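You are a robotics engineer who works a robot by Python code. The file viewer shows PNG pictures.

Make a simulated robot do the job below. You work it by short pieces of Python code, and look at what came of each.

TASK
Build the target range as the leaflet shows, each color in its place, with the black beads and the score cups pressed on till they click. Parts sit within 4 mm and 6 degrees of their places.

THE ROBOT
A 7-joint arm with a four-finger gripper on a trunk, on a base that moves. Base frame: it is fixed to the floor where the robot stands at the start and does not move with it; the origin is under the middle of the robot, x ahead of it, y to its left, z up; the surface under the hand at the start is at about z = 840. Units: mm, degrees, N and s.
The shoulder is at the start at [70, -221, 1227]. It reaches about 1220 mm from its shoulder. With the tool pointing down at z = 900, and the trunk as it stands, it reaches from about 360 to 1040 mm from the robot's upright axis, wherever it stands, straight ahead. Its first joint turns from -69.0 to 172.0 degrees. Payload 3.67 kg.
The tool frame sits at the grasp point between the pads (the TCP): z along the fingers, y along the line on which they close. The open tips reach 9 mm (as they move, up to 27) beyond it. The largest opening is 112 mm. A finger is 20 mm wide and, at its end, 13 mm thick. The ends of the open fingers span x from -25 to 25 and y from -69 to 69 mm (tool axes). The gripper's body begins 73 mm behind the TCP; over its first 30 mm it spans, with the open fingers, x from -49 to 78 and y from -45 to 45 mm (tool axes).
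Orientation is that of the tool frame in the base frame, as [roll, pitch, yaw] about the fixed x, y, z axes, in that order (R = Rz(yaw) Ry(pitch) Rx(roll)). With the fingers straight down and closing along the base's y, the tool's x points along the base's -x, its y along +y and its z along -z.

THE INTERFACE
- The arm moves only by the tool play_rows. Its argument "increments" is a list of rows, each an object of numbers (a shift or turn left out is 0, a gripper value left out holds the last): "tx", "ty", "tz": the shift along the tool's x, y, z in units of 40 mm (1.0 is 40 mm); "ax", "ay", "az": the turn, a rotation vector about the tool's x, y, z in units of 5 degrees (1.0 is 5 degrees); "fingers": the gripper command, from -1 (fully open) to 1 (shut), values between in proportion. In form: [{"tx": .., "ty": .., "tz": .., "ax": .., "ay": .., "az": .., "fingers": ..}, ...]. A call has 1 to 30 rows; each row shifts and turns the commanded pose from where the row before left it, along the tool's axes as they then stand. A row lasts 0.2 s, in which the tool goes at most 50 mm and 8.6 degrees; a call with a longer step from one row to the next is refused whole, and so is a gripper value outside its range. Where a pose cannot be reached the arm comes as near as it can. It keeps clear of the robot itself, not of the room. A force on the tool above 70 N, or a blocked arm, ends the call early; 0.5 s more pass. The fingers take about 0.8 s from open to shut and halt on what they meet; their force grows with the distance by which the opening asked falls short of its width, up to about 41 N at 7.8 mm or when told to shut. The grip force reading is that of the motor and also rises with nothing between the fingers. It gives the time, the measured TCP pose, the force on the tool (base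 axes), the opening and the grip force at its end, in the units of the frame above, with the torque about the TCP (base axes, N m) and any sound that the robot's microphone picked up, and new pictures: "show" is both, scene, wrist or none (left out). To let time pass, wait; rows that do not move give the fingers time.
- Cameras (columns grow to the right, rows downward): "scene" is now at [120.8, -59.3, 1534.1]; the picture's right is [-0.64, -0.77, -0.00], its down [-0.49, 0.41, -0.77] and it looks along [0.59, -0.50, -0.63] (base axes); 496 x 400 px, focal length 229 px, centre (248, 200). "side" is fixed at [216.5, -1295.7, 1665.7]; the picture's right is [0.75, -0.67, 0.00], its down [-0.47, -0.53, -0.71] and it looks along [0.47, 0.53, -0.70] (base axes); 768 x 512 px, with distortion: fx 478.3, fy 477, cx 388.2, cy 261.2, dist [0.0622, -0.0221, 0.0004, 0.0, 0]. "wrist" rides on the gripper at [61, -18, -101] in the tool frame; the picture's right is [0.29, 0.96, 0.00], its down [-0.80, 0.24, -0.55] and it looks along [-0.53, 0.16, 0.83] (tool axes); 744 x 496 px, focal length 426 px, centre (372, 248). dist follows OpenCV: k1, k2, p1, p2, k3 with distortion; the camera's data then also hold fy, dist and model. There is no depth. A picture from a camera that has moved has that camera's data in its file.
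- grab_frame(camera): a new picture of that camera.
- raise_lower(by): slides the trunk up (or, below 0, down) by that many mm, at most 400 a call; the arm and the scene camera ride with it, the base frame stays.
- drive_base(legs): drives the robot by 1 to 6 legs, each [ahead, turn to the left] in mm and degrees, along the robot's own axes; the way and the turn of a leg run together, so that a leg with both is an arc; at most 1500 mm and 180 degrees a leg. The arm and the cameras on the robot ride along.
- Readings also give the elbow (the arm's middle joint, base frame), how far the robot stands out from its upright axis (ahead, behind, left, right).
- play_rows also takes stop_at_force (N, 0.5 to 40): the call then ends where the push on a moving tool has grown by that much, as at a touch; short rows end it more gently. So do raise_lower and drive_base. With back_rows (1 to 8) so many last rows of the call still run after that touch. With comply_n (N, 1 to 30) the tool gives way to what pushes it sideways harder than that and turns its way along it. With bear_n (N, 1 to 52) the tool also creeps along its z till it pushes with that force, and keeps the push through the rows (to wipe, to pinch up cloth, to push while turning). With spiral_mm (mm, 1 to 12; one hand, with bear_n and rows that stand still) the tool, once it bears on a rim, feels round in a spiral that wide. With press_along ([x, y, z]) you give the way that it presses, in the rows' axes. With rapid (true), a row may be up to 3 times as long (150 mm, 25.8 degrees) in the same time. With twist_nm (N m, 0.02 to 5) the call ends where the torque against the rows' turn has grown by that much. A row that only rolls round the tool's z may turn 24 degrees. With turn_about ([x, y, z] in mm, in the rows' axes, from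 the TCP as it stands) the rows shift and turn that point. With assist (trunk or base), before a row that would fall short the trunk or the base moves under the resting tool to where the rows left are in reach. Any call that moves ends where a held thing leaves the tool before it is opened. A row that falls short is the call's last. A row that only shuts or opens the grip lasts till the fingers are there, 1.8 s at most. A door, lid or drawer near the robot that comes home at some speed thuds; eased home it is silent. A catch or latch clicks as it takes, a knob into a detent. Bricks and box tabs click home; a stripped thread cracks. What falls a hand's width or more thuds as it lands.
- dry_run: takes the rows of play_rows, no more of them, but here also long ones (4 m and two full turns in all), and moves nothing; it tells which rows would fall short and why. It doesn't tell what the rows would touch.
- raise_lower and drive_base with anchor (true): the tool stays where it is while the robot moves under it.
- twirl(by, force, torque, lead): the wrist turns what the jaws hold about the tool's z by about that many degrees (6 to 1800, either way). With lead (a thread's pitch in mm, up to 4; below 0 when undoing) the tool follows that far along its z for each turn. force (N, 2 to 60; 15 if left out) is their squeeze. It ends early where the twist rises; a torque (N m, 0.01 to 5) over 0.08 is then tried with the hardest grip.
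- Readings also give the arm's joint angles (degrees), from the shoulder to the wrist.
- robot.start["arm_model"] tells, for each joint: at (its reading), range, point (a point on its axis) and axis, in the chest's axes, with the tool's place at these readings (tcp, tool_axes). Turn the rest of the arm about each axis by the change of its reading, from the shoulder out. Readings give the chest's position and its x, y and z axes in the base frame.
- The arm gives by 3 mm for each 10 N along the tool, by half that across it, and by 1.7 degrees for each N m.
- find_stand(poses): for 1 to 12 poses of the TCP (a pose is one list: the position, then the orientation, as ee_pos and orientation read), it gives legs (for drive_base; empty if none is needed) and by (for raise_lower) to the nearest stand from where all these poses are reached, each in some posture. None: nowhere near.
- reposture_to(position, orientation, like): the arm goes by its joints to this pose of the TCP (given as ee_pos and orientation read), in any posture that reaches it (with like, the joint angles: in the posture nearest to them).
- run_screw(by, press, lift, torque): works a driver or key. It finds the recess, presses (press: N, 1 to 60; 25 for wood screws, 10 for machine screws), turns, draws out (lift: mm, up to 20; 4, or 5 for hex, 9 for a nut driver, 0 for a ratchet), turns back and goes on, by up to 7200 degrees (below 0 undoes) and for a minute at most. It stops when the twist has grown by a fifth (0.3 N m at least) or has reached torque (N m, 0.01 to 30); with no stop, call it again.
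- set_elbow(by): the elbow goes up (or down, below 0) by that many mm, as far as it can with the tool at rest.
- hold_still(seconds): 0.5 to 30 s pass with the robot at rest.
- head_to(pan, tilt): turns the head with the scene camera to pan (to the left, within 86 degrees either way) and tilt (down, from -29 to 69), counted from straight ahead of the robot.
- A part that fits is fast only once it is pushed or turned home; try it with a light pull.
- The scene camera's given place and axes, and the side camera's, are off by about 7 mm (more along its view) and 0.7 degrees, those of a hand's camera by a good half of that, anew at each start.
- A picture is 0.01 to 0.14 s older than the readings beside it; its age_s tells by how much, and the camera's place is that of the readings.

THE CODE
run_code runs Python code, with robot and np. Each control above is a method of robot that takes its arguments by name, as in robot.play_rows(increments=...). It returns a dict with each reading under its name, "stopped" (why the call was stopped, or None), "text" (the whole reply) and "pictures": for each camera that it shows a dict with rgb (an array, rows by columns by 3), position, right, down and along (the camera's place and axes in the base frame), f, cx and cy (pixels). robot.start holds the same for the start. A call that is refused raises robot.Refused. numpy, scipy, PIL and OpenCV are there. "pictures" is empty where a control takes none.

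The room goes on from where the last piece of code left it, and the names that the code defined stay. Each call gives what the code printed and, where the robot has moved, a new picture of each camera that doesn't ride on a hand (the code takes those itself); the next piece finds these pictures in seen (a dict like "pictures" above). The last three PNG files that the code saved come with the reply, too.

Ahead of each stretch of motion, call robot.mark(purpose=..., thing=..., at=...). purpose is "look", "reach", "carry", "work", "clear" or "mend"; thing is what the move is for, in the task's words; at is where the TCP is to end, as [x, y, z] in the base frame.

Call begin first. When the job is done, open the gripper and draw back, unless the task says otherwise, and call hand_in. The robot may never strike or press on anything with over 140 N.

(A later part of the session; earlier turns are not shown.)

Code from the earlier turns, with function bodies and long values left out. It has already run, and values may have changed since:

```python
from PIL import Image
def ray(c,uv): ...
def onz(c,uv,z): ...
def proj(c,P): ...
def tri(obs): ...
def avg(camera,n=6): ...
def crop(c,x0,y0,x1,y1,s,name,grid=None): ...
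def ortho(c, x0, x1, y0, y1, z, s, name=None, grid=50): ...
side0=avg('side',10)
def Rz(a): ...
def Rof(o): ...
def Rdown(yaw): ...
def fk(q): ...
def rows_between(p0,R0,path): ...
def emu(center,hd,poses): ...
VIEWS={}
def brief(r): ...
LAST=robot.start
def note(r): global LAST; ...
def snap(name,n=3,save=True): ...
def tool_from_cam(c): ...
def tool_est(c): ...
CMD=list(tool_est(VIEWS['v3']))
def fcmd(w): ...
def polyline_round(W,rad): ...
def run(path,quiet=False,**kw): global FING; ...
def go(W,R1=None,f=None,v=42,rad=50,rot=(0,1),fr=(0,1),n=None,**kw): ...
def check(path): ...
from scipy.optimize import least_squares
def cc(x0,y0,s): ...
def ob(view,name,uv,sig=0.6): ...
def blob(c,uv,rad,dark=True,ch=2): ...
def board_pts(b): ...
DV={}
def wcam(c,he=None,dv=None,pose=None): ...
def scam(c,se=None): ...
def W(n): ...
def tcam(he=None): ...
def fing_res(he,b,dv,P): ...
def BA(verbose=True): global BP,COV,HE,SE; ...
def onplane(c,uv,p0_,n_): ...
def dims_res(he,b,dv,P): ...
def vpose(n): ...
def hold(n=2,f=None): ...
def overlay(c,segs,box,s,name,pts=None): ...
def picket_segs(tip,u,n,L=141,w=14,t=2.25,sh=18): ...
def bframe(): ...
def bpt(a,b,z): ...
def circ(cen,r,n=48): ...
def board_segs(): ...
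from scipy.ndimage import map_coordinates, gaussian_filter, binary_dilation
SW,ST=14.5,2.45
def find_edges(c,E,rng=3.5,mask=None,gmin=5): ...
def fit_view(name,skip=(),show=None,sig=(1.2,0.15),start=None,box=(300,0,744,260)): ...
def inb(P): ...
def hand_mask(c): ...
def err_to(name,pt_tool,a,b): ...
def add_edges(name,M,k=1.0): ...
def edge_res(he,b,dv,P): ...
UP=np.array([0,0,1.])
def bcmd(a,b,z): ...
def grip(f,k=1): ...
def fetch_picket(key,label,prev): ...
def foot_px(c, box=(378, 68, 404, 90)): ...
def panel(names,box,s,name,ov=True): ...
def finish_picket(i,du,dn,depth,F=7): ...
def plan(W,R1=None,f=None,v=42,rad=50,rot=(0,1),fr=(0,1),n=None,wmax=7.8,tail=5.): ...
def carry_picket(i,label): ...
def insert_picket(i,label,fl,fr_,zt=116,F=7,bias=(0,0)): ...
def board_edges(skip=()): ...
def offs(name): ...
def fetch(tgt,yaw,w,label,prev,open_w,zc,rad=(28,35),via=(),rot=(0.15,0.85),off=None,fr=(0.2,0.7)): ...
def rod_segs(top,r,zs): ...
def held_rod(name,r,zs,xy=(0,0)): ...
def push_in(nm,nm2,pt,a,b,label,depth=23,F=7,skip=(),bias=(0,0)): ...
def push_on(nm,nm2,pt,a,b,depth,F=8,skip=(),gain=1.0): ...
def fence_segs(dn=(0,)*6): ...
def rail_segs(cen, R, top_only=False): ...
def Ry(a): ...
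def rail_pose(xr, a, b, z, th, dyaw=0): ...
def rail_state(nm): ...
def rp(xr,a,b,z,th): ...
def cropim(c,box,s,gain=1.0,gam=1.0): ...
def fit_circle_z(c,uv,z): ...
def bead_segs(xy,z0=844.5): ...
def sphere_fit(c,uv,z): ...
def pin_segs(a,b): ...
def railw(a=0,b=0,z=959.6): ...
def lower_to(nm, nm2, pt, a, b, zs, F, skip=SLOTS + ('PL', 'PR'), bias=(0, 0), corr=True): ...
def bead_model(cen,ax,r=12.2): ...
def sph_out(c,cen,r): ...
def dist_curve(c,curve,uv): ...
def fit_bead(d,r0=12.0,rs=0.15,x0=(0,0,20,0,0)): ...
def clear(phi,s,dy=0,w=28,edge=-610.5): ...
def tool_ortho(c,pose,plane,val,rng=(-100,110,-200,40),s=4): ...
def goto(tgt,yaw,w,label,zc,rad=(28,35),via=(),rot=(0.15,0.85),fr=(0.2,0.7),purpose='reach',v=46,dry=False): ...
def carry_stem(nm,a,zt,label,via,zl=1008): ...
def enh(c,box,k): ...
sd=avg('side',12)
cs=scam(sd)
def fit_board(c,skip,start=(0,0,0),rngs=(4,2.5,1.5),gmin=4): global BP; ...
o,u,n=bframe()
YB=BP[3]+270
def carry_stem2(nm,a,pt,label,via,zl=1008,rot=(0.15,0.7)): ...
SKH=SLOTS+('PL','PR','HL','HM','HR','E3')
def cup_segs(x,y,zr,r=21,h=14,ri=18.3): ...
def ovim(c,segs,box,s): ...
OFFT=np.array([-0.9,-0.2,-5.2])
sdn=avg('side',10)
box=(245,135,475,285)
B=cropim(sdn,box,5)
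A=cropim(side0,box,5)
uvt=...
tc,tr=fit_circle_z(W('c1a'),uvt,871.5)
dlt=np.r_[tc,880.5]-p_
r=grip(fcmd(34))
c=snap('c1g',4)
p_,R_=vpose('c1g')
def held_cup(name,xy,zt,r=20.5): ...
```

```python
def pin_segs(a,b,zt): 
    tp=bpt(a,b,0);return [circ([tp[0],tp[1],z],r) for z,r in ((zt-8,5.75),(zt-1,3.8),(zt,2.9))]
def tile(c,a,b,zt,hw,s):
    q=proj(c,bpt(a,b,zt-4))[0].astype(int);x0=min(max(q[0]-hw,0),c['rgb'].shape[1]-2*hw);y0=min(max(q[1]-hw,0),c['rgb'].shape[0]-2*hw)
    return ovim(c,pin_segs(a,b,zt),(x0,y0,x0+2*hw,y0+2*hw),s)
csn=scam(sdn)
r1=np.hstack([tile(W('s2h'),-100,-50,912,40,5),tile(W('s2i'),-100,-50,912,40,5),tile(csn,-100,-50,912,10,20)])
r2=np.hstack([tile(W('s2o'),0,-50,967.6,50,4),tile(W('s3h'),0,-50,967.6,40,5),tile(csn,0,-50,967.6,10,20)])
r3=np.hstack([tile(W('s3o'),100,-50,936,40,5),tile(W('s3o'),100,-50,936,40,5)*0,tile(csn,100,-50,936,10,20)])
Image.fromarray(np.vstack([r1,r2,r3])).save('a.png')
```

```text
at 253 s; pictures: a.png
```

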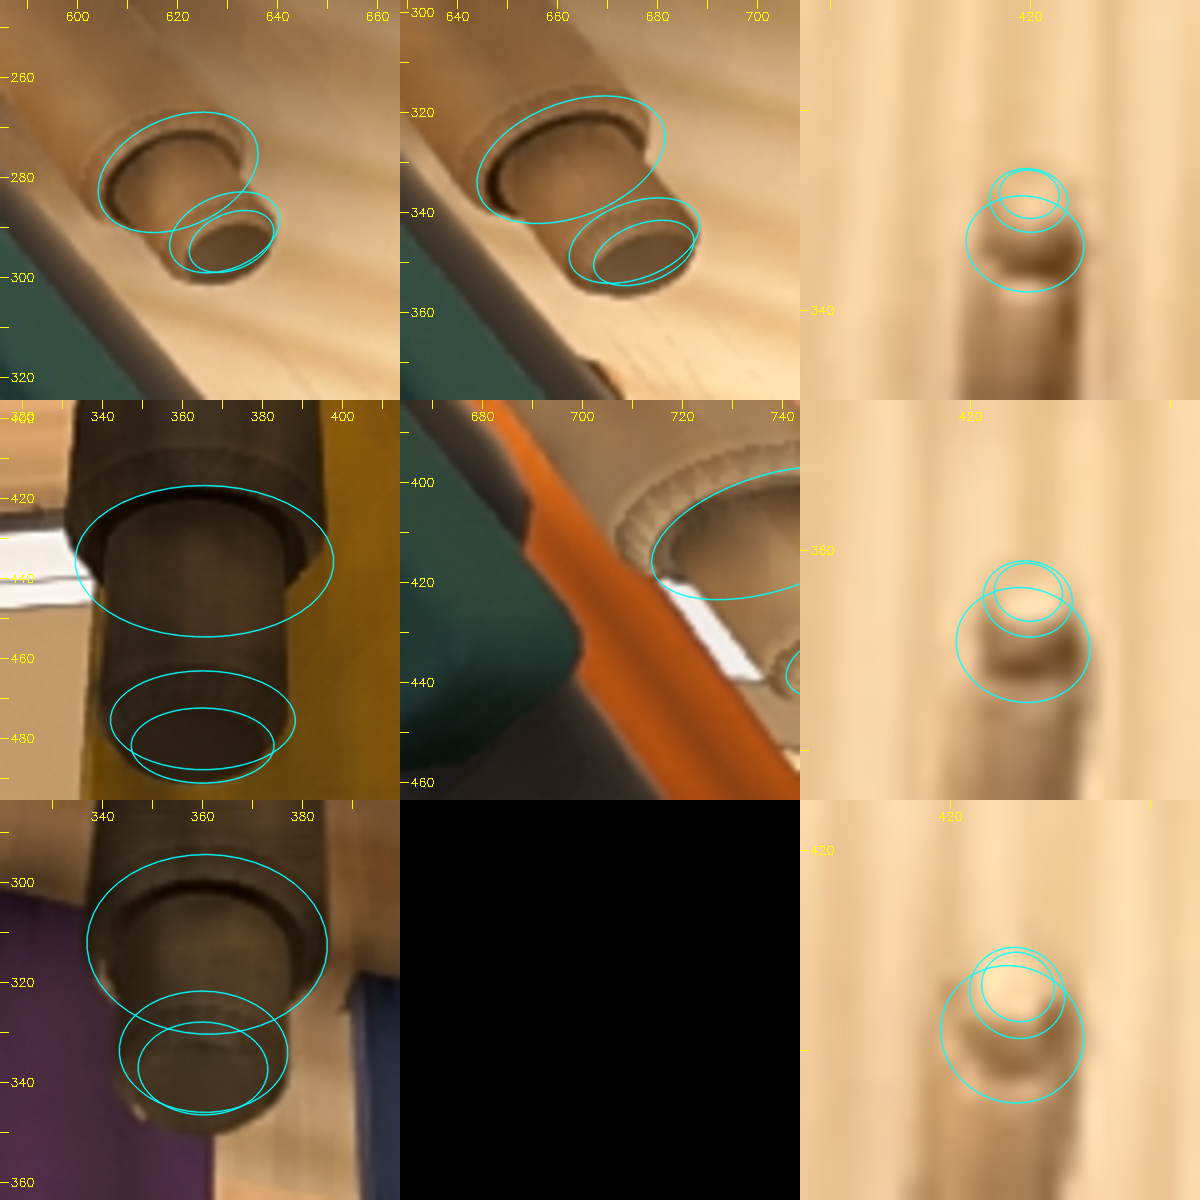

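```python
for nm,obs in (('short',[(W('s2h'),(629.7,294.8)),(W('s2i'),(676.3,350.2)),(csn,(420.3,334.7))]),
               ('tall',[(W('s2o'),(363.3,482)),(csn,(423.1,362.4))]),
               ('med',[(W('s3o'),(359.8,340.8)),(csn,(423.4,426.6))])):
    X,e=tri(obs);print(nm,inb(X).round(2),e)
for z in (911.5,912,912.8):print(z,inb(onz(W('s2i'),[(676.3,350.2)],z)).round(2))
for z in (966.8,967.6):print(z,inb(onz(W('s2o'),[(363.3,482)],z)).round(2))
for z in (936,936.8):print(z,inb(onz(W('s3o'),[(359.8,340.8)],z)).round(2))
```

```text
short [-98.83 -49.69 912.92] [array([-1. , -0.4]), array([-1.2,  0.1]), array([-0.1, -0.3])]
tall [  0.31 -49.69 967.4 ] [array([-0.5, -0.5]), array([ 0. , -0.1])]
med [100.09 -50.06 937.09] [array([-0.1, -0.1]), array([ 0., -0.])]
911.5 [[-100.98  -48.78  911.5 ]]
912 [[-100.33  -49.15  912.  ]]
912.8 [[-99.29 -49.75 912.8 ]]
966.8 [[ -0.12 -48.46 966.8 ]]
967.6 [[  0.3  -49.95 967.6 ]]
936 [[ 99.77 -48.94 936.  ]]
936.8 [[ 99.97 -49.74 936.8 ]]
at 253 s; pictures: none, as the robot has not moved
```

```python
PIN={'teal':(-99.4,-49.7,912.8),'pink':(0.3,-49.8,967.4),'white':(100.0,-50.0,937.0)}
def carry_cup(nm,key,pt,via,zl,label,gap=6,f=None,rot=(0.2,0.7),rad0=28):
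    a,b,zp=PIN[key]
    p=CMD[0].copy();hov=bcmd(a,b,zp+pt[2]+gap)
    Wp=[p*[1,1,0]+UP*zl]+via+[hov+UP*32,hov]
    pa=plan(Wp,Rdown(YB),None,rad=[rad0]+[70]*len(via)+[20],rot=rot,v=44)
    if f is not None: pa[0]=(pa[0][0],pa[0][1],f)
    Q=np.array([q[0] for q in pa]);ck=check(pa);print(len(pa),ck,inb(Q).round(0).tolist());assert 'every row' in ck
    robot.mark(purpose='carry',thing=label,at=bpt(a,b,zp+pt[2]-8).round(1).tolist())
    run(pa);c=snap(nm,save=False);fit_view(nm,skip=SKH)
    overlay(W(nm),board_segs()+held_cup(nm,pt[:2],pt[2]-23.7),(0,0,744,496),2,'a.png')
    print('tool in board',inb(vpose(nm)[0]).round(2),'cmd',inb(CMD[0]).round(2),err_to(nm,np.array(pt),a,b))
OFFZ=-4.6;OFFB=[0.2,-0.3]
PC1=np.array([0,0,31.9])
carry_cup('c1h','teal',PC1,[bpt(-200,-66,985)],950,'teal score cup',f=fcmd(30.5))
```

```text
20 every row is in reach [[-664.0, -68.0, 891.0], [-664.0, -68.0, 912.0], [-656.0, -68.0, 945.0], [-616.0, -68.0, 954.0], [-574.0, -68.0, 957.0], [-532.0, -67.0, 960.0], [-491.0, -67.0, 963.0], [-449.0, -67.0, 966.0], [-407.0, -67.0, 969.0], [-366.0, -67.0, 972.0], [-324.0, -67.0, 976.0], [-282.0, -66.0, 979.0], [-241.0, -66.0, 982.0], [-199.0, -64.0, 984.0], [-158.0, -59.0, 986.0], [-122.0, -53.0, 987.0], [-102.0, -50.0, 978.0], [-100.0, -49.0, 963.0], [-100.0, -49.0, 957.0], [-100.0, -49.0, 955.0]]
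{'time': 257.5, 'ee_pos': [636.2, -925.5, 949.2], 'orientation': [-179.7, 0.1, 137.5], 'force': [1.0, 0.2, 0.0], 'moment': [-0.01, -0.04, 0.04], 'grip_width': 38.2, 'gripper_force': 31.4, 'joint angles': [145.0, 24.1, -34.0, 113.5, 5.5, -24.9, -11.5]} stopped: None
    ["joints allow a turn about the tool's z of: [230.0, -220.0]"]
   meas-cmd [-0.6 -1.3 -6.1] [-0.29  0.13  0.57]
c1h dv [ 1.74 -1.2  -0.41 -0.03 -0.01 -0.01] {np.str_('CL'): (2, 0.09, 0.38), np.str_('E0'): (13, 0.03, 0.15)}
tool in board [-99.   -46.46 949.09] cmd [-99.6 -49.4 955.3] (array([-0.58054142, -3.2914112 ]), np.float64(44.4080824513419))
at 258 s; pictures: scene, side, a.png
```

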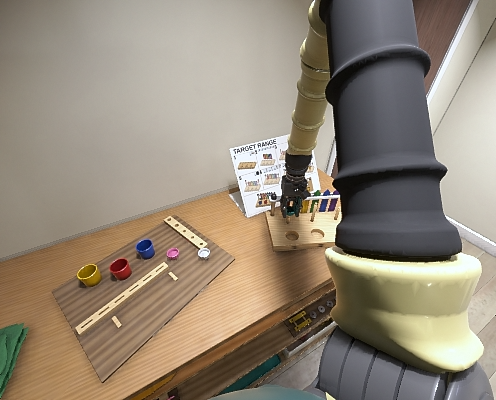

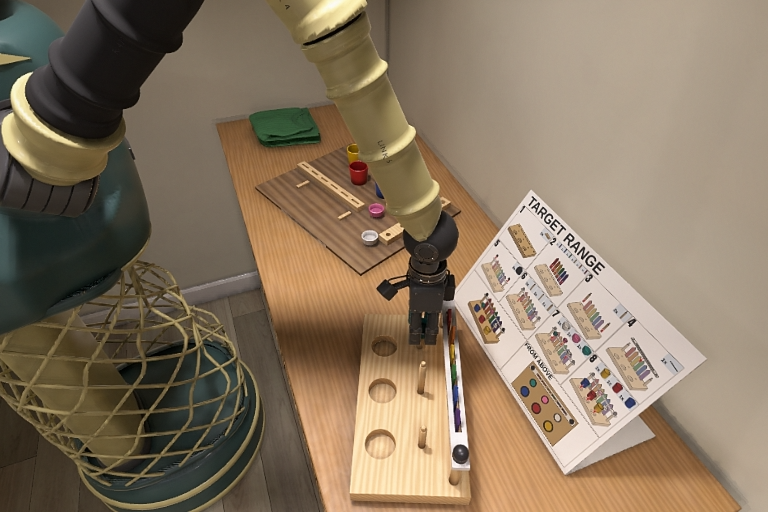

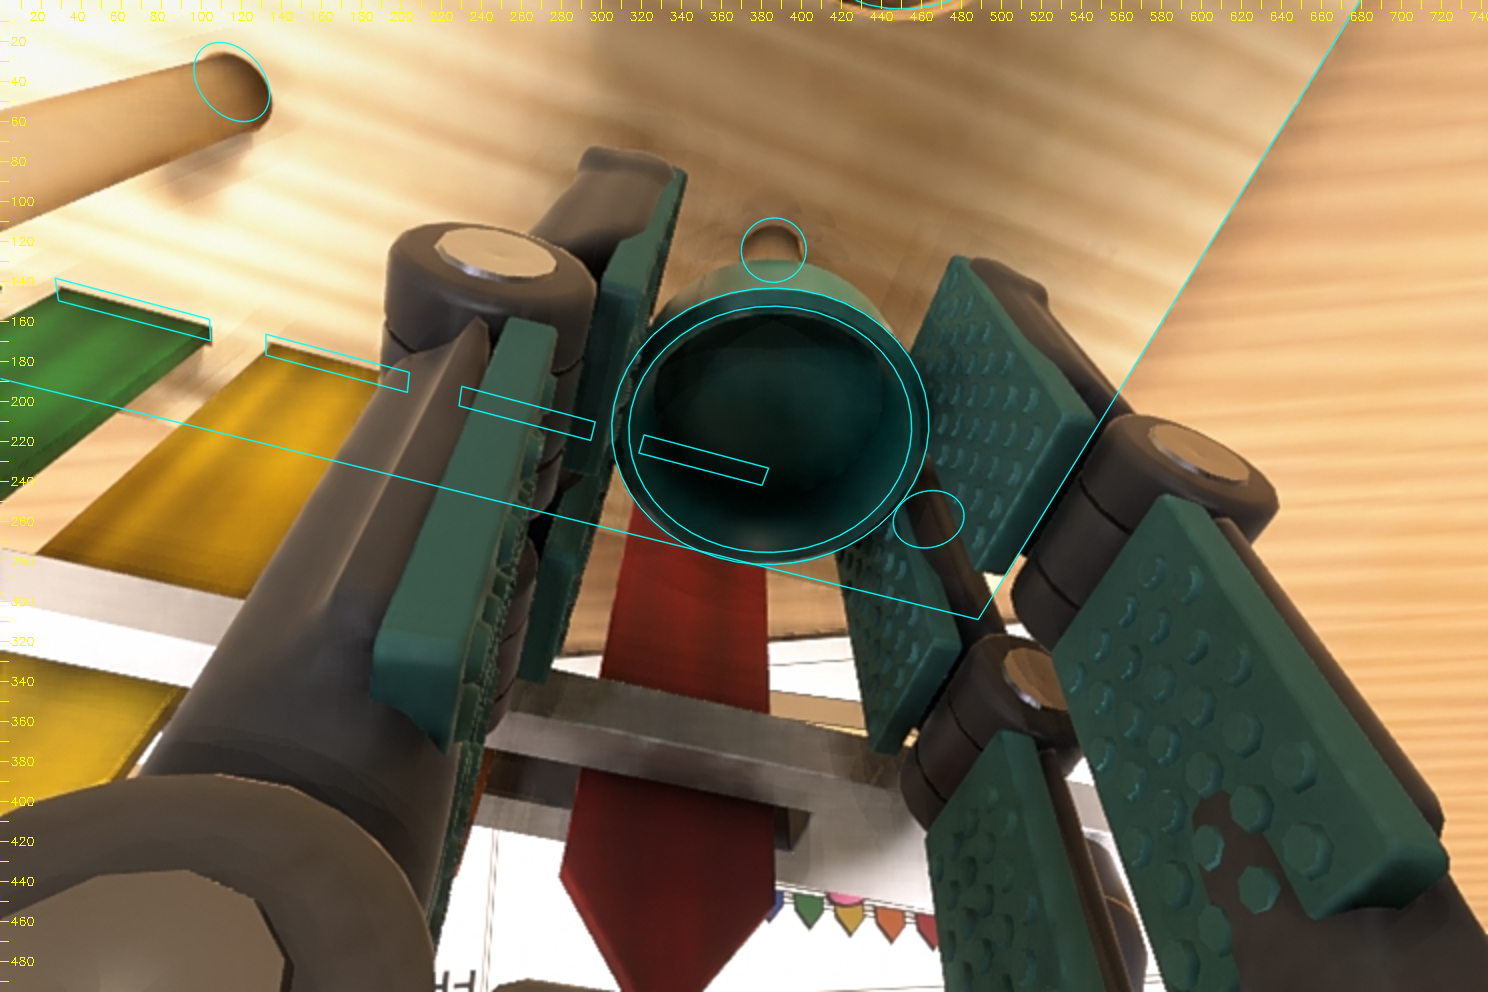

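```python
_be=board_edges
def board_edges(skip=()):
    E=_be(skip);out=[]
    for e in E:
        q=inb(e[0]);t=e[2]
        if t[0]=='H' and q[1]>-51.5: continue
        if t[0]=='S' and q[1]>-ST+0.05: continue
        if t[0]=='P' and q[1]>-2: continue
        out.append(e)
    return out
def hand_mask2(c):
    return None
_hm=hand_mask
def hand_mask(c):
    im=gaussian_filter(c['rgb'].astype(float),(1,1,0));r,g,b=im[...,0],im[...,1],im[...,2]
    m=_hm(c)
    return m
def fit2(name,skip=(),sig=(1.2,0.15),start=None,rngs=(3,2,1.5),nomask=('S3','S4')):
    c0=VIEWS[name]
    if 'pose' not in c0: c0['pose']=tool_est(c0)
    mask=_hm(c0);E=board_edges(skip);dv=np.zeros(6) if start is None else np.r_[start,0,0,0]
    im=gaussian_filter(c0['rgb'].astype(float),(1,1,0));wood=(im[...,0]>im[...,2]*1.25+10)&(im[...,0]>110)&(im[...,1]>0.6*im[...,0])
    for rng in rngs:
        M=find_edges(wcam(c0,dv=dv),[e for e in E if e[2][0]!='S'],rng,mask)
        MS=find_edges(wcam(c0,dv=dv),[e for e in E if e[2][0]=='S'],rng,None,gmin=12)
        for m in MS:
            q=m[1]+m[2]*4
            if 0<=q[0]<743 and 0<=q[1]<495 and wood[int(q[1]+.5),int(q[0]+.5)]: M.append(m)
        P=np.array([m[0] for m in M]);U=np.array([m[1] for m in M]);N=np.array([m[2] for m in M])
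        f=lambda d:np.r_[((proj(wcam(c0,dv=d),P)-U)*N).sum(1)/0.6,d[:3]/sig[0],d[3:]/sig[1]]
        s=least_squares(f,dv,loss='cauchy',f_scale=1.5);dv=s.x
    DV[name]=dv;e=s.fun[:-6]*.6;tags=np.array([m[3] for m in M])
    print(name,'dv',dv.round(2),{str(t):(int((tags==t).sum()),round(float(np.median(e[tags==t])),2),round(float(np.std(e[tags==t])),2)) for t in sorted(set(tags))})
    return M
M=fit2('c1h',skip=('PL','PR','E3','S1','S2'))
print(inb(vpose('c1h')[0]).round(2),err_to('c1h',PC1,*PIN['teal'][:2]))
overlay(W('c1h'),board_segs(),(0,0,500,220),3,'a.png')
overlay(W('c1h'),board_segs()+held_cup('c1h',(0,0),8.2),(280,80,500,310),4,'b.png')
```

```text
c1h dv [ 0.52 -0.45 -0.2   0.07  0.02 -0.04] {'E0': (13, 0.05, 0.15), 'HL': (9, -0.13, 0.44), 'HM': (8, -0.16, 0.12), 'S3': (11, 0.07, 0.07), 'S4': (12, 0.03, 0.04)}
[-98.71 -47.86 949.31] (array([-0.84107411, -1.83196486]), np.float64(44.619581649873794))
at 258 s; pictures: a.png, b.png
```

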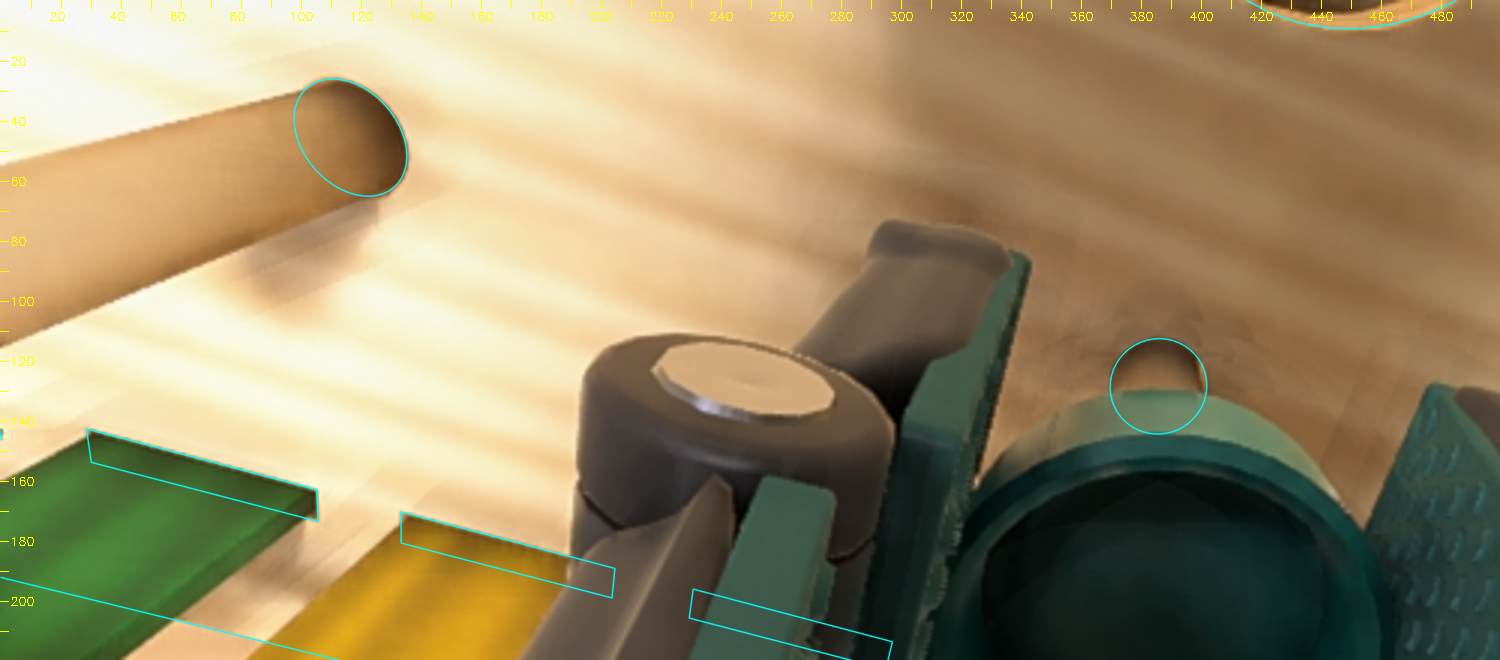

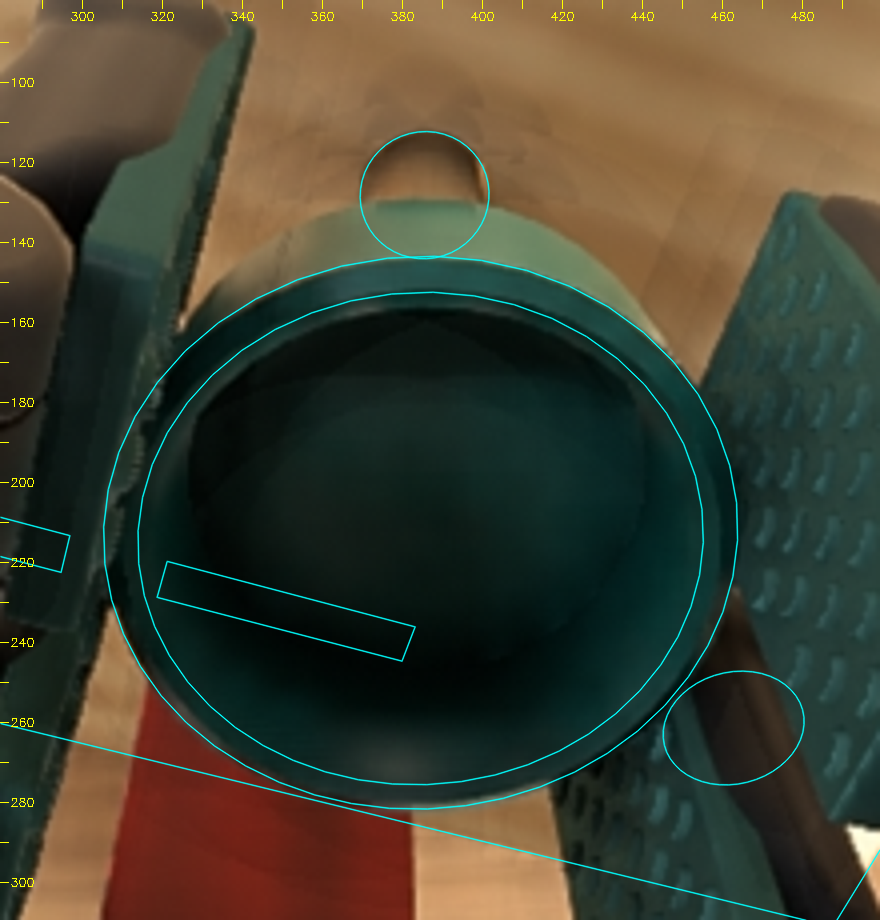

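```python
_fv=fit_view
def fit_view(name,skip=(),**k): return fit2(name,skip)
SK2=('PL','PR','E3','S1','S2')
a,b,zp=PIN['teal']
r=lower_to('c1h','c1i',PC1,a,b,[zp+3.2,zp+1.6],6,skip=SK2)
print(err_to('c1i',PC1,a,b))
```

```text
err [-0.84 -1.83] z 917.4
{'time': 258.6, 'ee_pos': [634.7, -923.1, 946.1], 'orientation': [-179.7, 0.1, 137.5], 'force': [0.6, -0.1, 0.1], 'moment': [0.0, 0.0, 0.01], 'grip_width': 38.2, 'gripper_force': 30.9, 'joint angles': [144.9, 24.2, -33.9, 113.9, 5.5, -24.4, -11.5]} stopped: None
    ["joints allow a turn about the tool's z of: [230.0, -220.0]"]
   meas-cmd [-1.3 -0.8 -6.2] [-0.29  0.13  0.57]
c1i dv [ 0.42 -0.3   0.11  0.1  -0.02 -0.01] {'CL': (1, 1.33, 0.0), 'E0': (13, 0.03, 0.13), 'HL': (6, 0.11, 0.09), 'HM': (9, -0.21, 0.29), 'S3': (12, 0.06, 0.11), 'S4': (12, 0.02, 0.07)}
point in board [-98.99 -50.93 914.22] tool-cmd [ 1.34  0.27 -6.17]
(array([-0.40954563,  1.23480162]), np.float64(41.434263289294904))
at 259 s; pictures: scene, side, c1i.png
```

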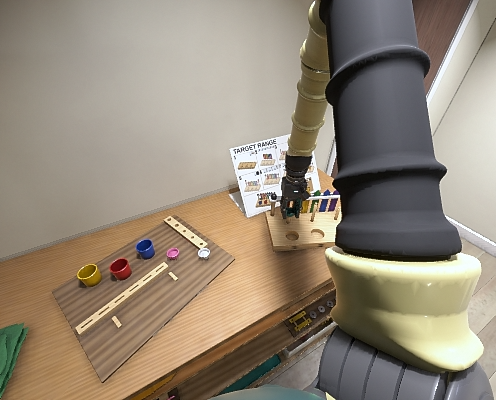

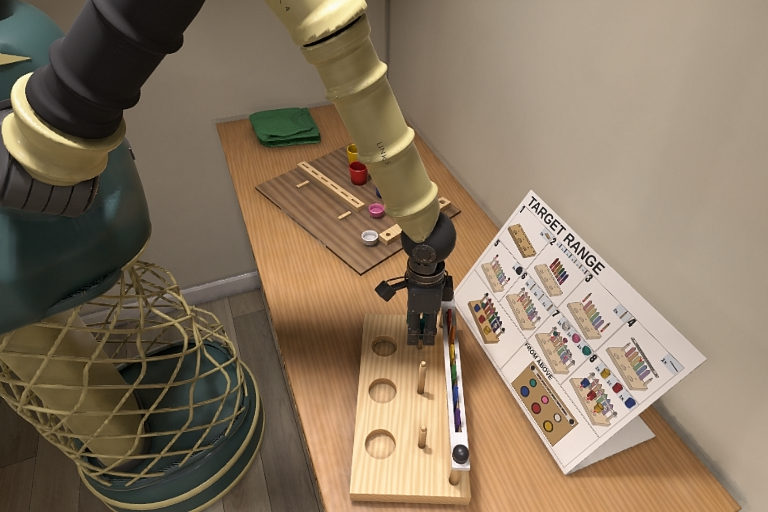

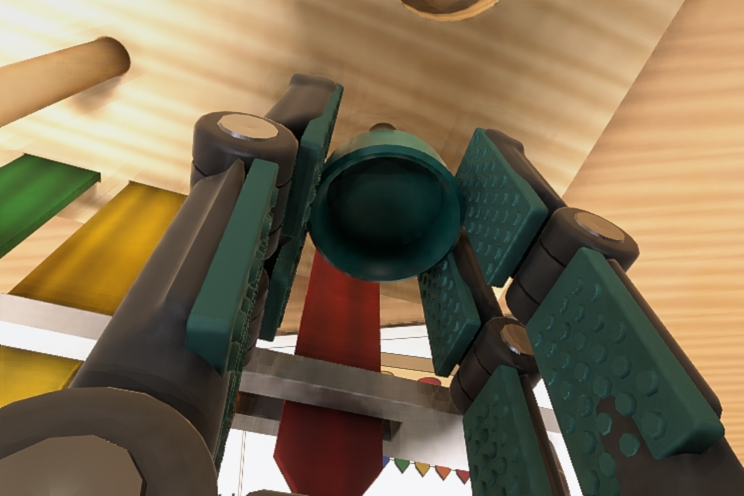

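```python
robot.mark(purpose='work',thing='teal score cup',at=bpt(a,b,zp+31.9-8).round(1).tolist())
r=lower_to('c1i','c1j',PC1,a,b,[zp+0.8,zp-1.5,zp-4.5,zp-7.5,zp-10,zp-12],8,skip=SK2,bias=(0,-0.2))
print(r['text'])
overlay(W('c1j'),board_segs()+held_cup('c1j',(0,0),8.2),(280,80,500,310),4,'b.png')
```

```text
err [-0.41  1.23] z 914.2
{'time': 260.0, 'ee_pos': [635.6, -923.4, 934.2], 'orientation': [-179.9, 0.4, 137.4], 'force': [1.0, -0.1, 4.4], 'moment': [-0.01, -0.05, 0.01], 'grip_width': 38.2, 'gripper_force': 31.5, 'joint angles': [143.8, 24.8, -33.3, 113.7, 5.6, -23.2, -11.5]} stopped: None
    ["joints allow a turn about the tool's z of: [230.0, -220.0]", 'heard: snap']
   meas-cmd [-1.4 -0.7 -4.7] [-0.35 -0.23  0.47]
c1j dv [ 0.64 -0.42  0.92  0.12  0.    0.08] {'E0': (13, 0.05, 0.08), 'HM': (9, -0.18, 0.36), 'S3': (13, 0.08, 0.08)}
point in board [-100.05  -50.31  903.47] tool-cmd [ 0.76 -0.28 -3.5 ]
time: 260.0
ee_pos: [635.6, -923.4, 934.2]
orientation: [-179.9, 0.4, 137.4]
force: [1.0, -0.1, 4.4]
moment: [-0.01, -0.05, 0.01]
grip_width: 38.2
gripper_force: 31.5
joint angles: [143.8, 24.8, -33.3, 113.7, 5.6, -23.2, -11.5]
elbow: [503.0, -740.1, 1583.9]
joints allow a turn about the tool's z of: [230.0, -220.0]
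trunk travel left (down, up): [-674.0, 166.0]
robot x, y, heading: [204.1, -231.7, -8.4]
stands out: [596.0, 280.0, 300.0, 687.0]
chest position: [202.9, -235.1, 1227.4]
chest axes: [[0.9892, -0.1465, 0.0001], [0.1465, 0.9892, 0.0005], [-0.0002, -0.0004, 1.0]]
head pan, tilt: [-39.9, 39.3]
heard: snap
at 260 s; pictures: scene, side, c1j.png, b.png
```

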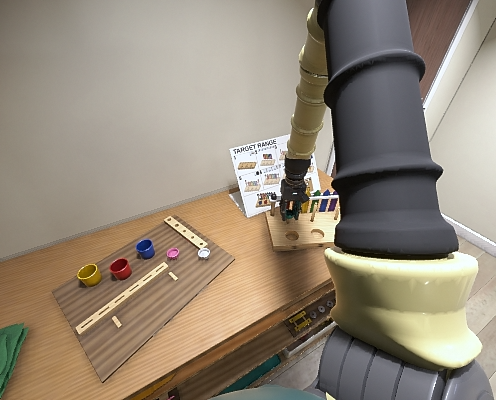

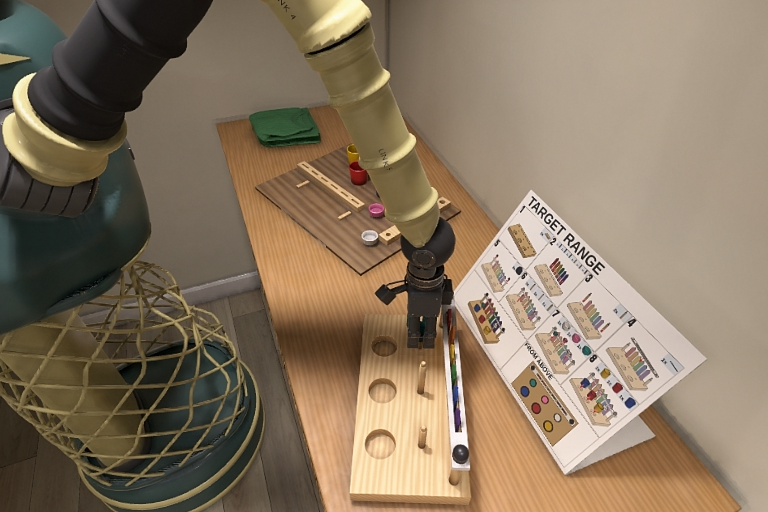

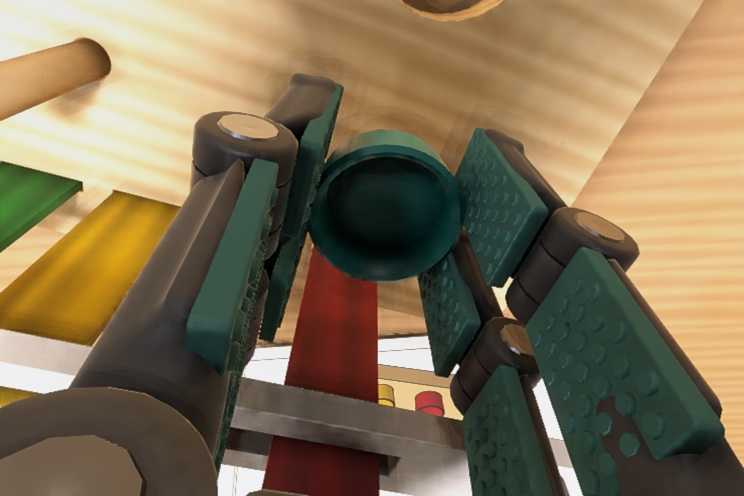

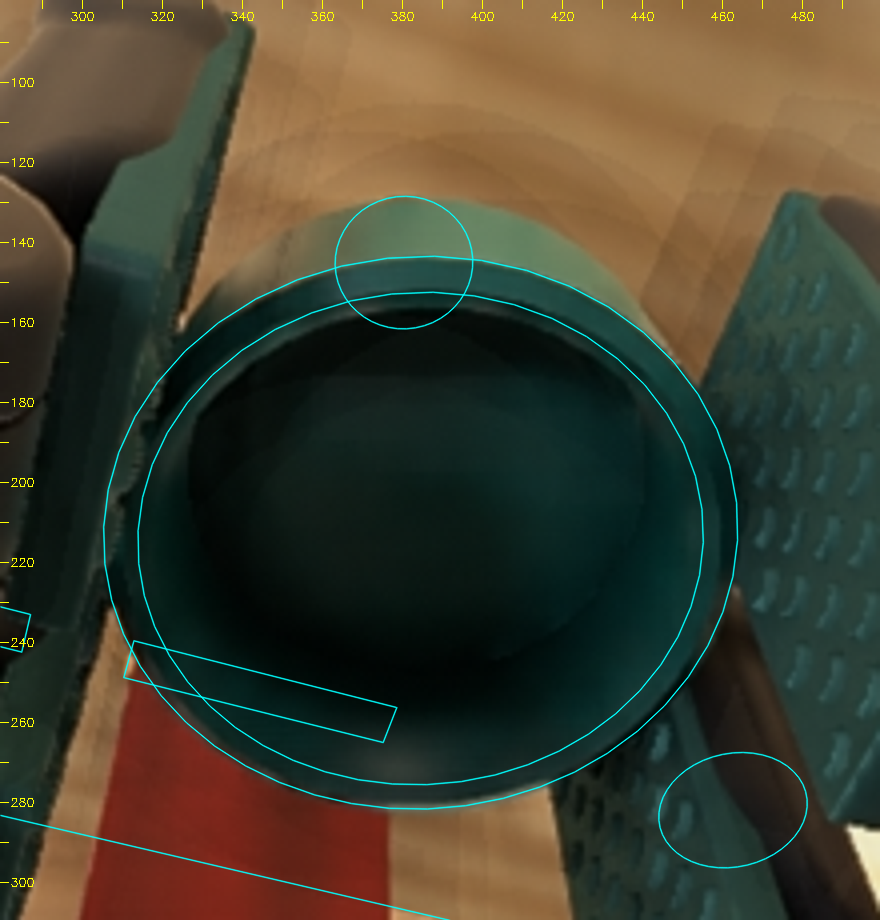

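```python
robot.mark(purpose='clear',thing='teal score cup',at=np.round(vpose('c1j')[0],1).tolist())
r=grip(fcmd(62));brief(r)
c=snap('c1o',save=False);fit2('c1o',skip=SK2)
tp=bpt(-100,-50,0)
overlay(W('c1o'),cup_segs(tp[0],tp[1],927.5,20.5)[:2],(230,60,560,330),3,'b.png')
from scipy.ndimage import shift as ndshift
def regs(cA,cB,box):
    x0,y0,x1,y1=box
    def nrm(c):
        im=c['rgb'].astype(float)+8;return np.log(im)-np.log(im).mean(2,keepdims=True)
    A=gaussian_filter(nrm(cA),(.7,.7,0));B=gaussian_filter(nrm(cB),(.7,.7,0))
    yy,xx=np.mgrid[y0:y1,x0:x1]
    f=lambda d:np.concatenate([(map_coordinates(B[...,k],[yy+d[1],xx+d[0]],order=1)-A[y0:y1,x0:x1,k]).ravel() for k in range(3)])
    return least_squares(f,[0.2,-1.3],diff_step=None,x_scale=1).x
NEW={}
for key,P0,hw in (('pink',[856.9,-531.3,871.5],10),('white',[772.7,-604.7,871.5],10),('blue',[937,-476,901],13),('red',[922,-381,901],11),('yellow',[975.5,-302.5,901],10)):
    q=proj(cs,P0)[0];d_=regs(sd,sdn,(int(q[0]-hw),int(q[1]-hw+3),int(q[0]+hw),int(q[1]+hw)))
    NEW[key]=onz(cs,[q+d_],P0[2])[0];print(key,d_.round(2),NEW[key].round(1),(NEW[key]-P0).round(1))
```

```text
{'time': 261.6, 'ee_pos': [635.7, -923.3, 934.4], 'orientation': [-180.0, 0.3, 137.4], 'force': [0.8, 0.6, 0.2], 'moment': [-0.01, 0.01, 0.02], 'grip_width': 61.5, 'gripper_force': 0.0, 'joint angles': [143.9, 24.9, -33.3, 113.7, 5.6, -23.4, -11.6]} stopped: None
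    ['mean force: [0.11, -0.09, 0.46]', "joints allow a turn about the tool's z of: [230.0, -220.0]"]
c1o dv [ 0.65 -0.56 -0.09 -0.01 -0.2  -0.34] {'CL': (7, 0.24, 0.25), 'E0': (11, 0.05, 0.33), 'HL': (1, 1.36, 0.0), 'HM': (9, 0.12, 0.34), 'S4': (4, -0.04, 0.07)}
pink [ 0.2  -1.15] [ 860.5 -527.9  871.5] [ 3.6  3.4 -0. ]
white [ 0.67 -1.31] [ 777.1 -602.   871.5] [4.4 2.7 0. ]
blue [-0.26 -1.19] [ 940.2 -471.3  901. ] [3.2 4.7 0. ]
red [-0.28 -0.81] [ 924.  -377.3  901. ] [2.  3.7 0. ]
yellow [-0.39 -0.59] [ 976.7 -299.2  901. ] [1.2 3.3 0. ]
at 262 s; pictures: scene, side, b.png
```

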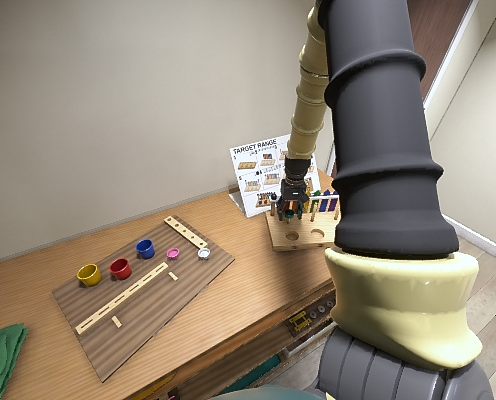

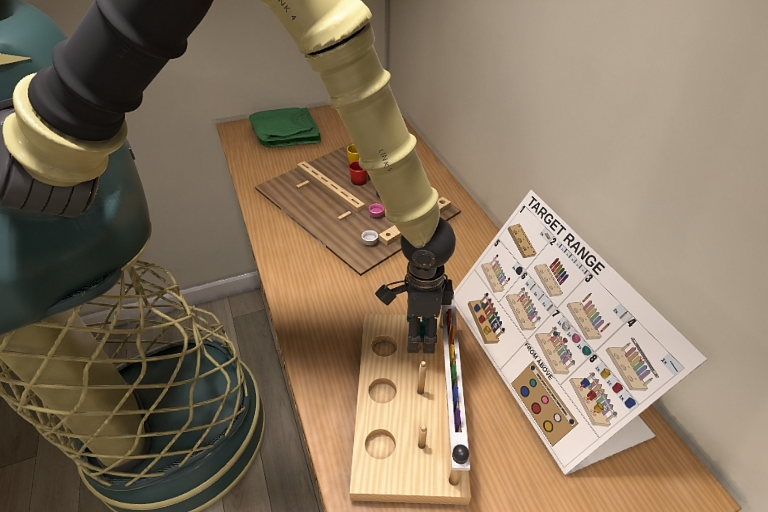

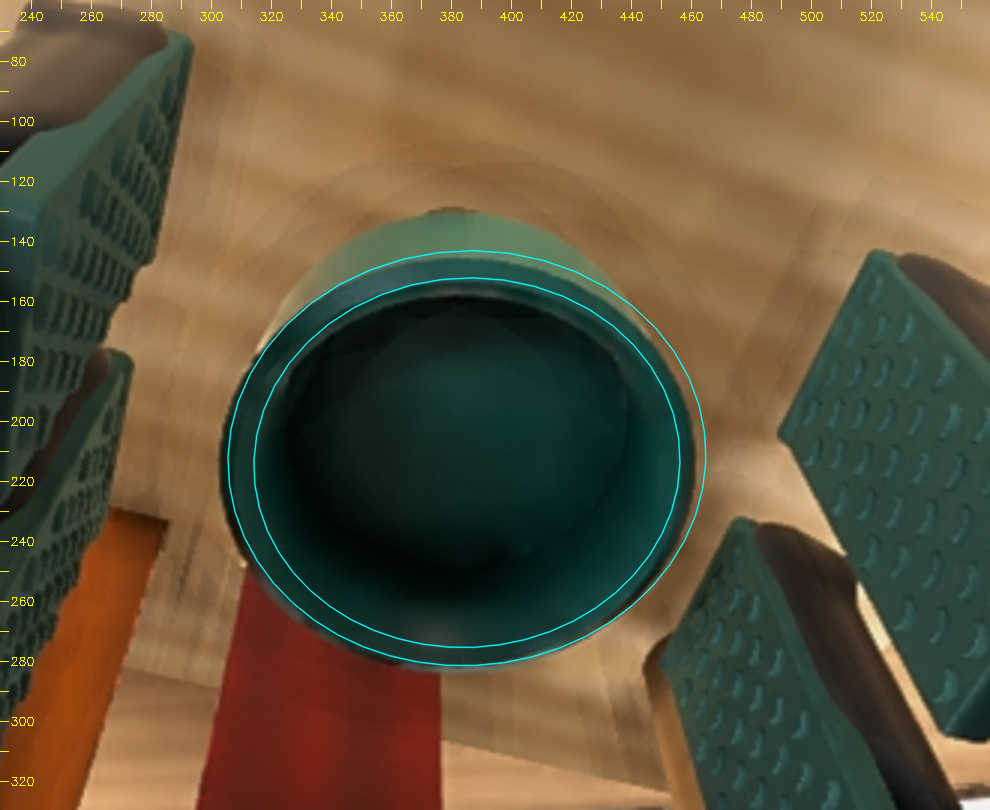

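```python
def to_hover(nm,tgt,yaw,w,label,zc0,via,zc1,final,rad0=22,back=0,rot=(0.3,0.8),fr=(0.25,0.7)):
    p=CMD[0].copy();t=np.array(tgt,float)-OFFT
    Wp=[p*[1,1,0]+UP*zc0-back*n]+via+[t*[1,1,0]+UP*zc1,t]
    pa=plan(Wp,Rdown(yaw),fcmd(w) if w else None,rad=[rad0]+[70]*len(via)+[30],rot=rot,fr=fr,v=45)
    Q=np.array([q[0] for q in pa]);ck=check(pa);print(len(pa),ck,inb(Q).round(0).tolist());assert 'every row' in ck
    robot.mark(purpose='reach',thing=label,at=np.round(final,1).tolist())
    r=run(pa);c=snap(nm,4,save=False);print(tool_est(c)[0],offs(nm));return r
OFFT=np.array([-2.0,-0.3,-4.6])
pk=NEW['pink']
r=to_hover('c2a',[pk[0],pk[1],906],133,62,'pink score cup',992,[bpt(-215,-72,990)],965,[pk[0],pk[1],880])
overlay(W('c2a'),cup_segs(pk[0],pk[1],871.5,20.5)[:2],(0,0,744,496),2,'a.png')
```

```text
17 every row is in reach [[-101.0, -50.0, 946.0], [-101.0, -50.0, 968.0], [-121.0, -54.0, 992.0], [-164.0, -62.0, 991.0], [-207.0, -71.0, 989.0], [-249.0, -81.0, 987.0], [-291.0, -91.0, 984.0], [-334.0, -102.0, 981.0], [-376.0, -113.0, 978.0], [-418.0, -123.0, 975.0], [-460.0, -134.0, 971.0], [-502.0, -145.0, 968.0], [-536.0, -153.0, 958.0], [-543.0, -155.0, 935.0], [-543.0, -155.0, 919.0], [-543.0, -155.0, 912.0], [-543.0, -155.0, 911.0]]
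{'time': 265.3, 'ee_pos': [861.7, -526.6, 905.0], 'orientation': [179.9, 0.0, 133.2], 'force': [-0.5, 0.2, -0.6], 'moment': [-0.02, -0.01, 0.0], 'grip_width': 61.5, 'gripper_force': 0.1, 'joint angles': [133.0, -10.4, -4.8, 110.5, 26.3, -24.7, 18.5]} stopped: None
    ["joints allow a turn about the tool's z of: [40.0, -270.0]"]
   meas-cmd [-0.8  1.  -5.6] [ 0.07 -0.07  0.2 ]
[ 861.29990602 -526.26851632  905.08557466] [-1.15880474  1.35601489 -5.51442534]
at 265 s; pictures: scene, side, a.png
```

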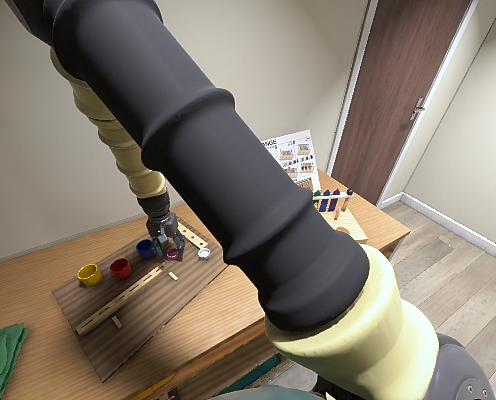

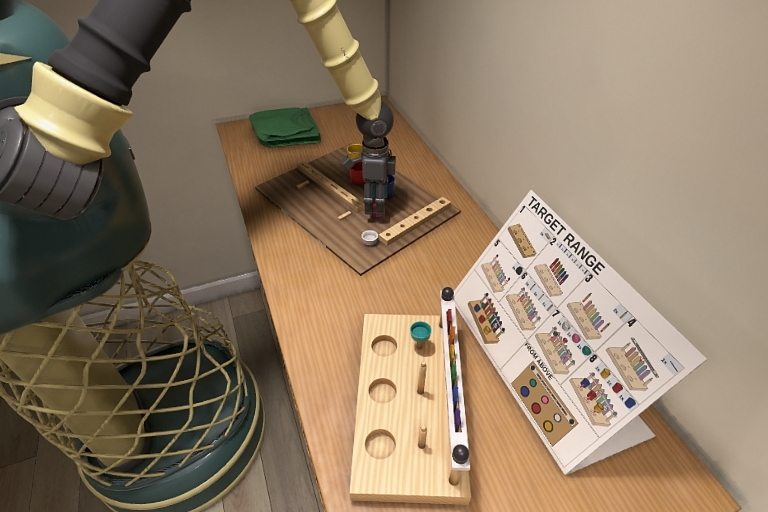

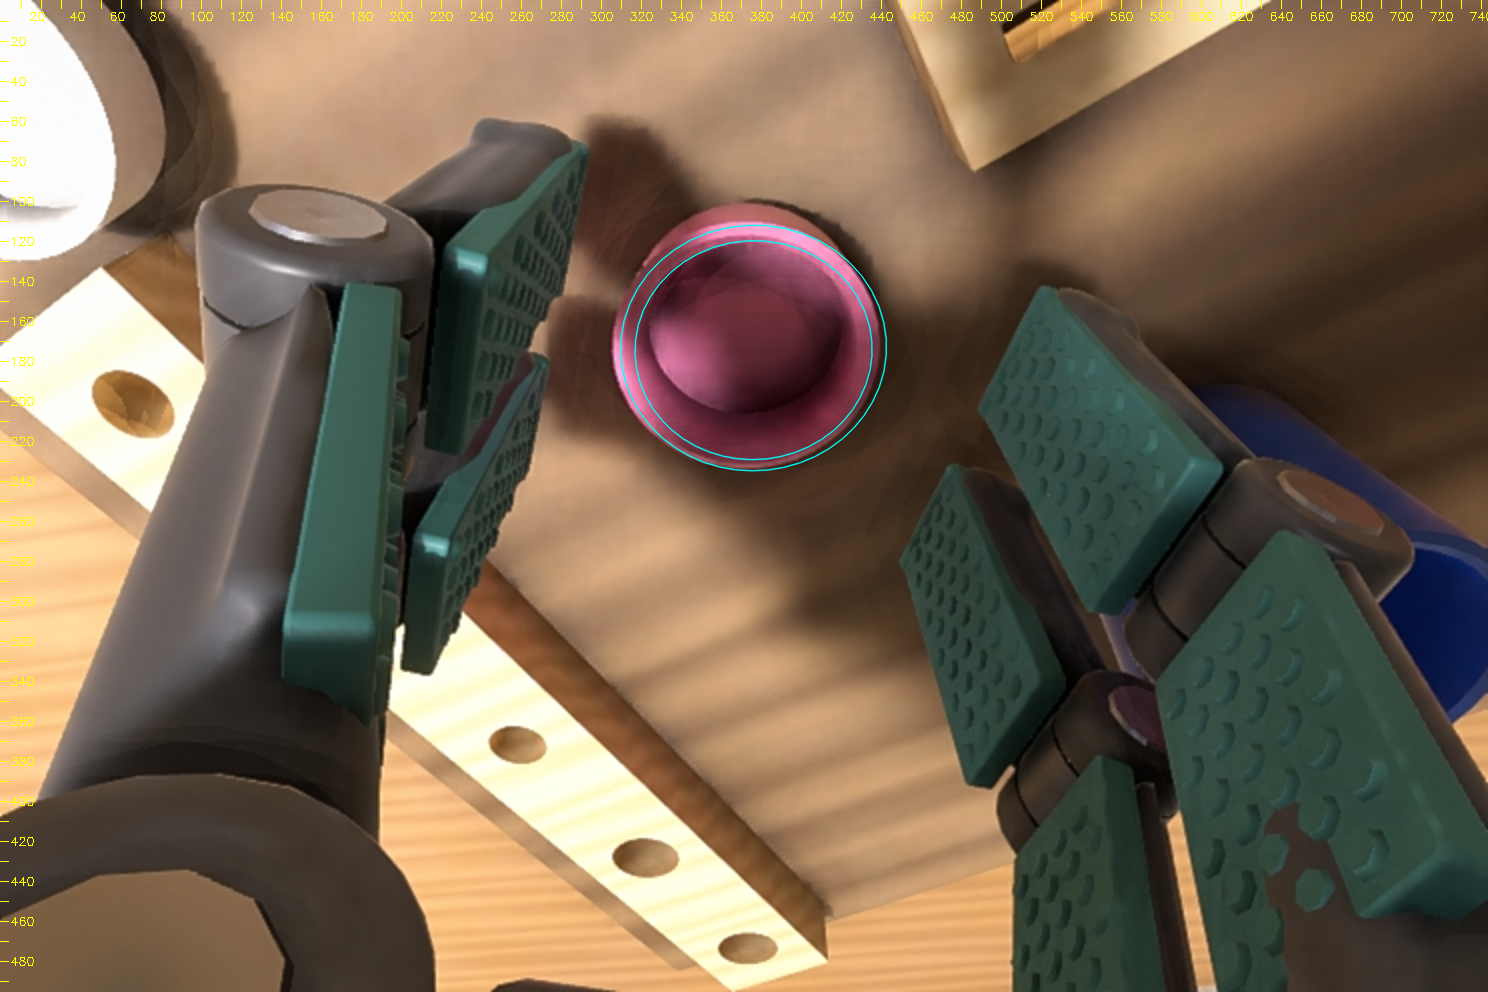

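```python
pc,pr=fit_circle_z(W('c2a'),[(305.5,172),(439,172),(373,233),(373,110.5)],871.5);print(pc,pr)
print('rack corner',onz(W('c2a'),[(487,84)],864),'white',fit_circle_z(W('c2a'),[(12,0),(42,37),(55,68),(56,95),(45,117),(20,129),(2,129)],871.5))
def descend(nm,nm2,xy,z,w,gain=0.8,k=4,F=8):
    p_,R_=vpose(nm);d=np.r_[(np.array(xy)-p_[:2])*gain,z-p_[2]];print('move',d.round(1))
    fr_=[.18,.55,.86,1.] if k==4 else np.sin(np.linspace(0,np.pi/2,k+1)[1:])**1.5
    p0=CMD[0].copy()
    r=run([(p0+np.r_[d[:2]*min(1,(i+1)/2),d[2]*f_],CMD[1],fcmd(w) if (w and i==len(fr_)-1) else None) for i,f_ in enumerate(fr_)])
    c=snap(nm2,3,save=False);p_,R_=vpose(nm2);print('target in tool',(R_.T@(np.r_[xy,p_[2]]-p_)).round(2),'z',p_[2].round(1))
    return r
r=descend('c2a','c2b',pc,880,54)
overlay(W('c2b'),held_cup('c2b',(0,0),vpose('c2b')[0][2]-871.5),(280,100,500,310),4,'a.png')
```

```text
[ 859.31285892 -528.69098145] 20.433001797355065
rack corner [[ 853.72258311 -487.0001882   864.        ]] white (array([ 776.75916012, -601.43743126]), np.float64(19.951831353434663))
move [ -1.6  -1.9 -25.1]
{'time': 266.7, 'ee_pos': [857.8, -529.3, 879.6], 'orientation': [179.9, -0.1, 133.2], 'force': [-0.2, -0.3, -0.3], 'moment': [-0.04, -0.01, 0.02], 'grip_width': 53.6, 'gripper_force': 0.0, 'joint angles': [130.5, -9.5, -4.6, 110.2, 26.4, -22.4, 18.0]} stopped: None
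    ["joints allow a turn about the tool's z of: [50.0, -270.0]"]
   meas-cmd [-3.1  0.3 -5.9] [ 0.14 -0.    0.2 ]
target in tool [0.49 1.22 0.  ] z 879.9
at 267 s; pictures: scene, side, a.png
```

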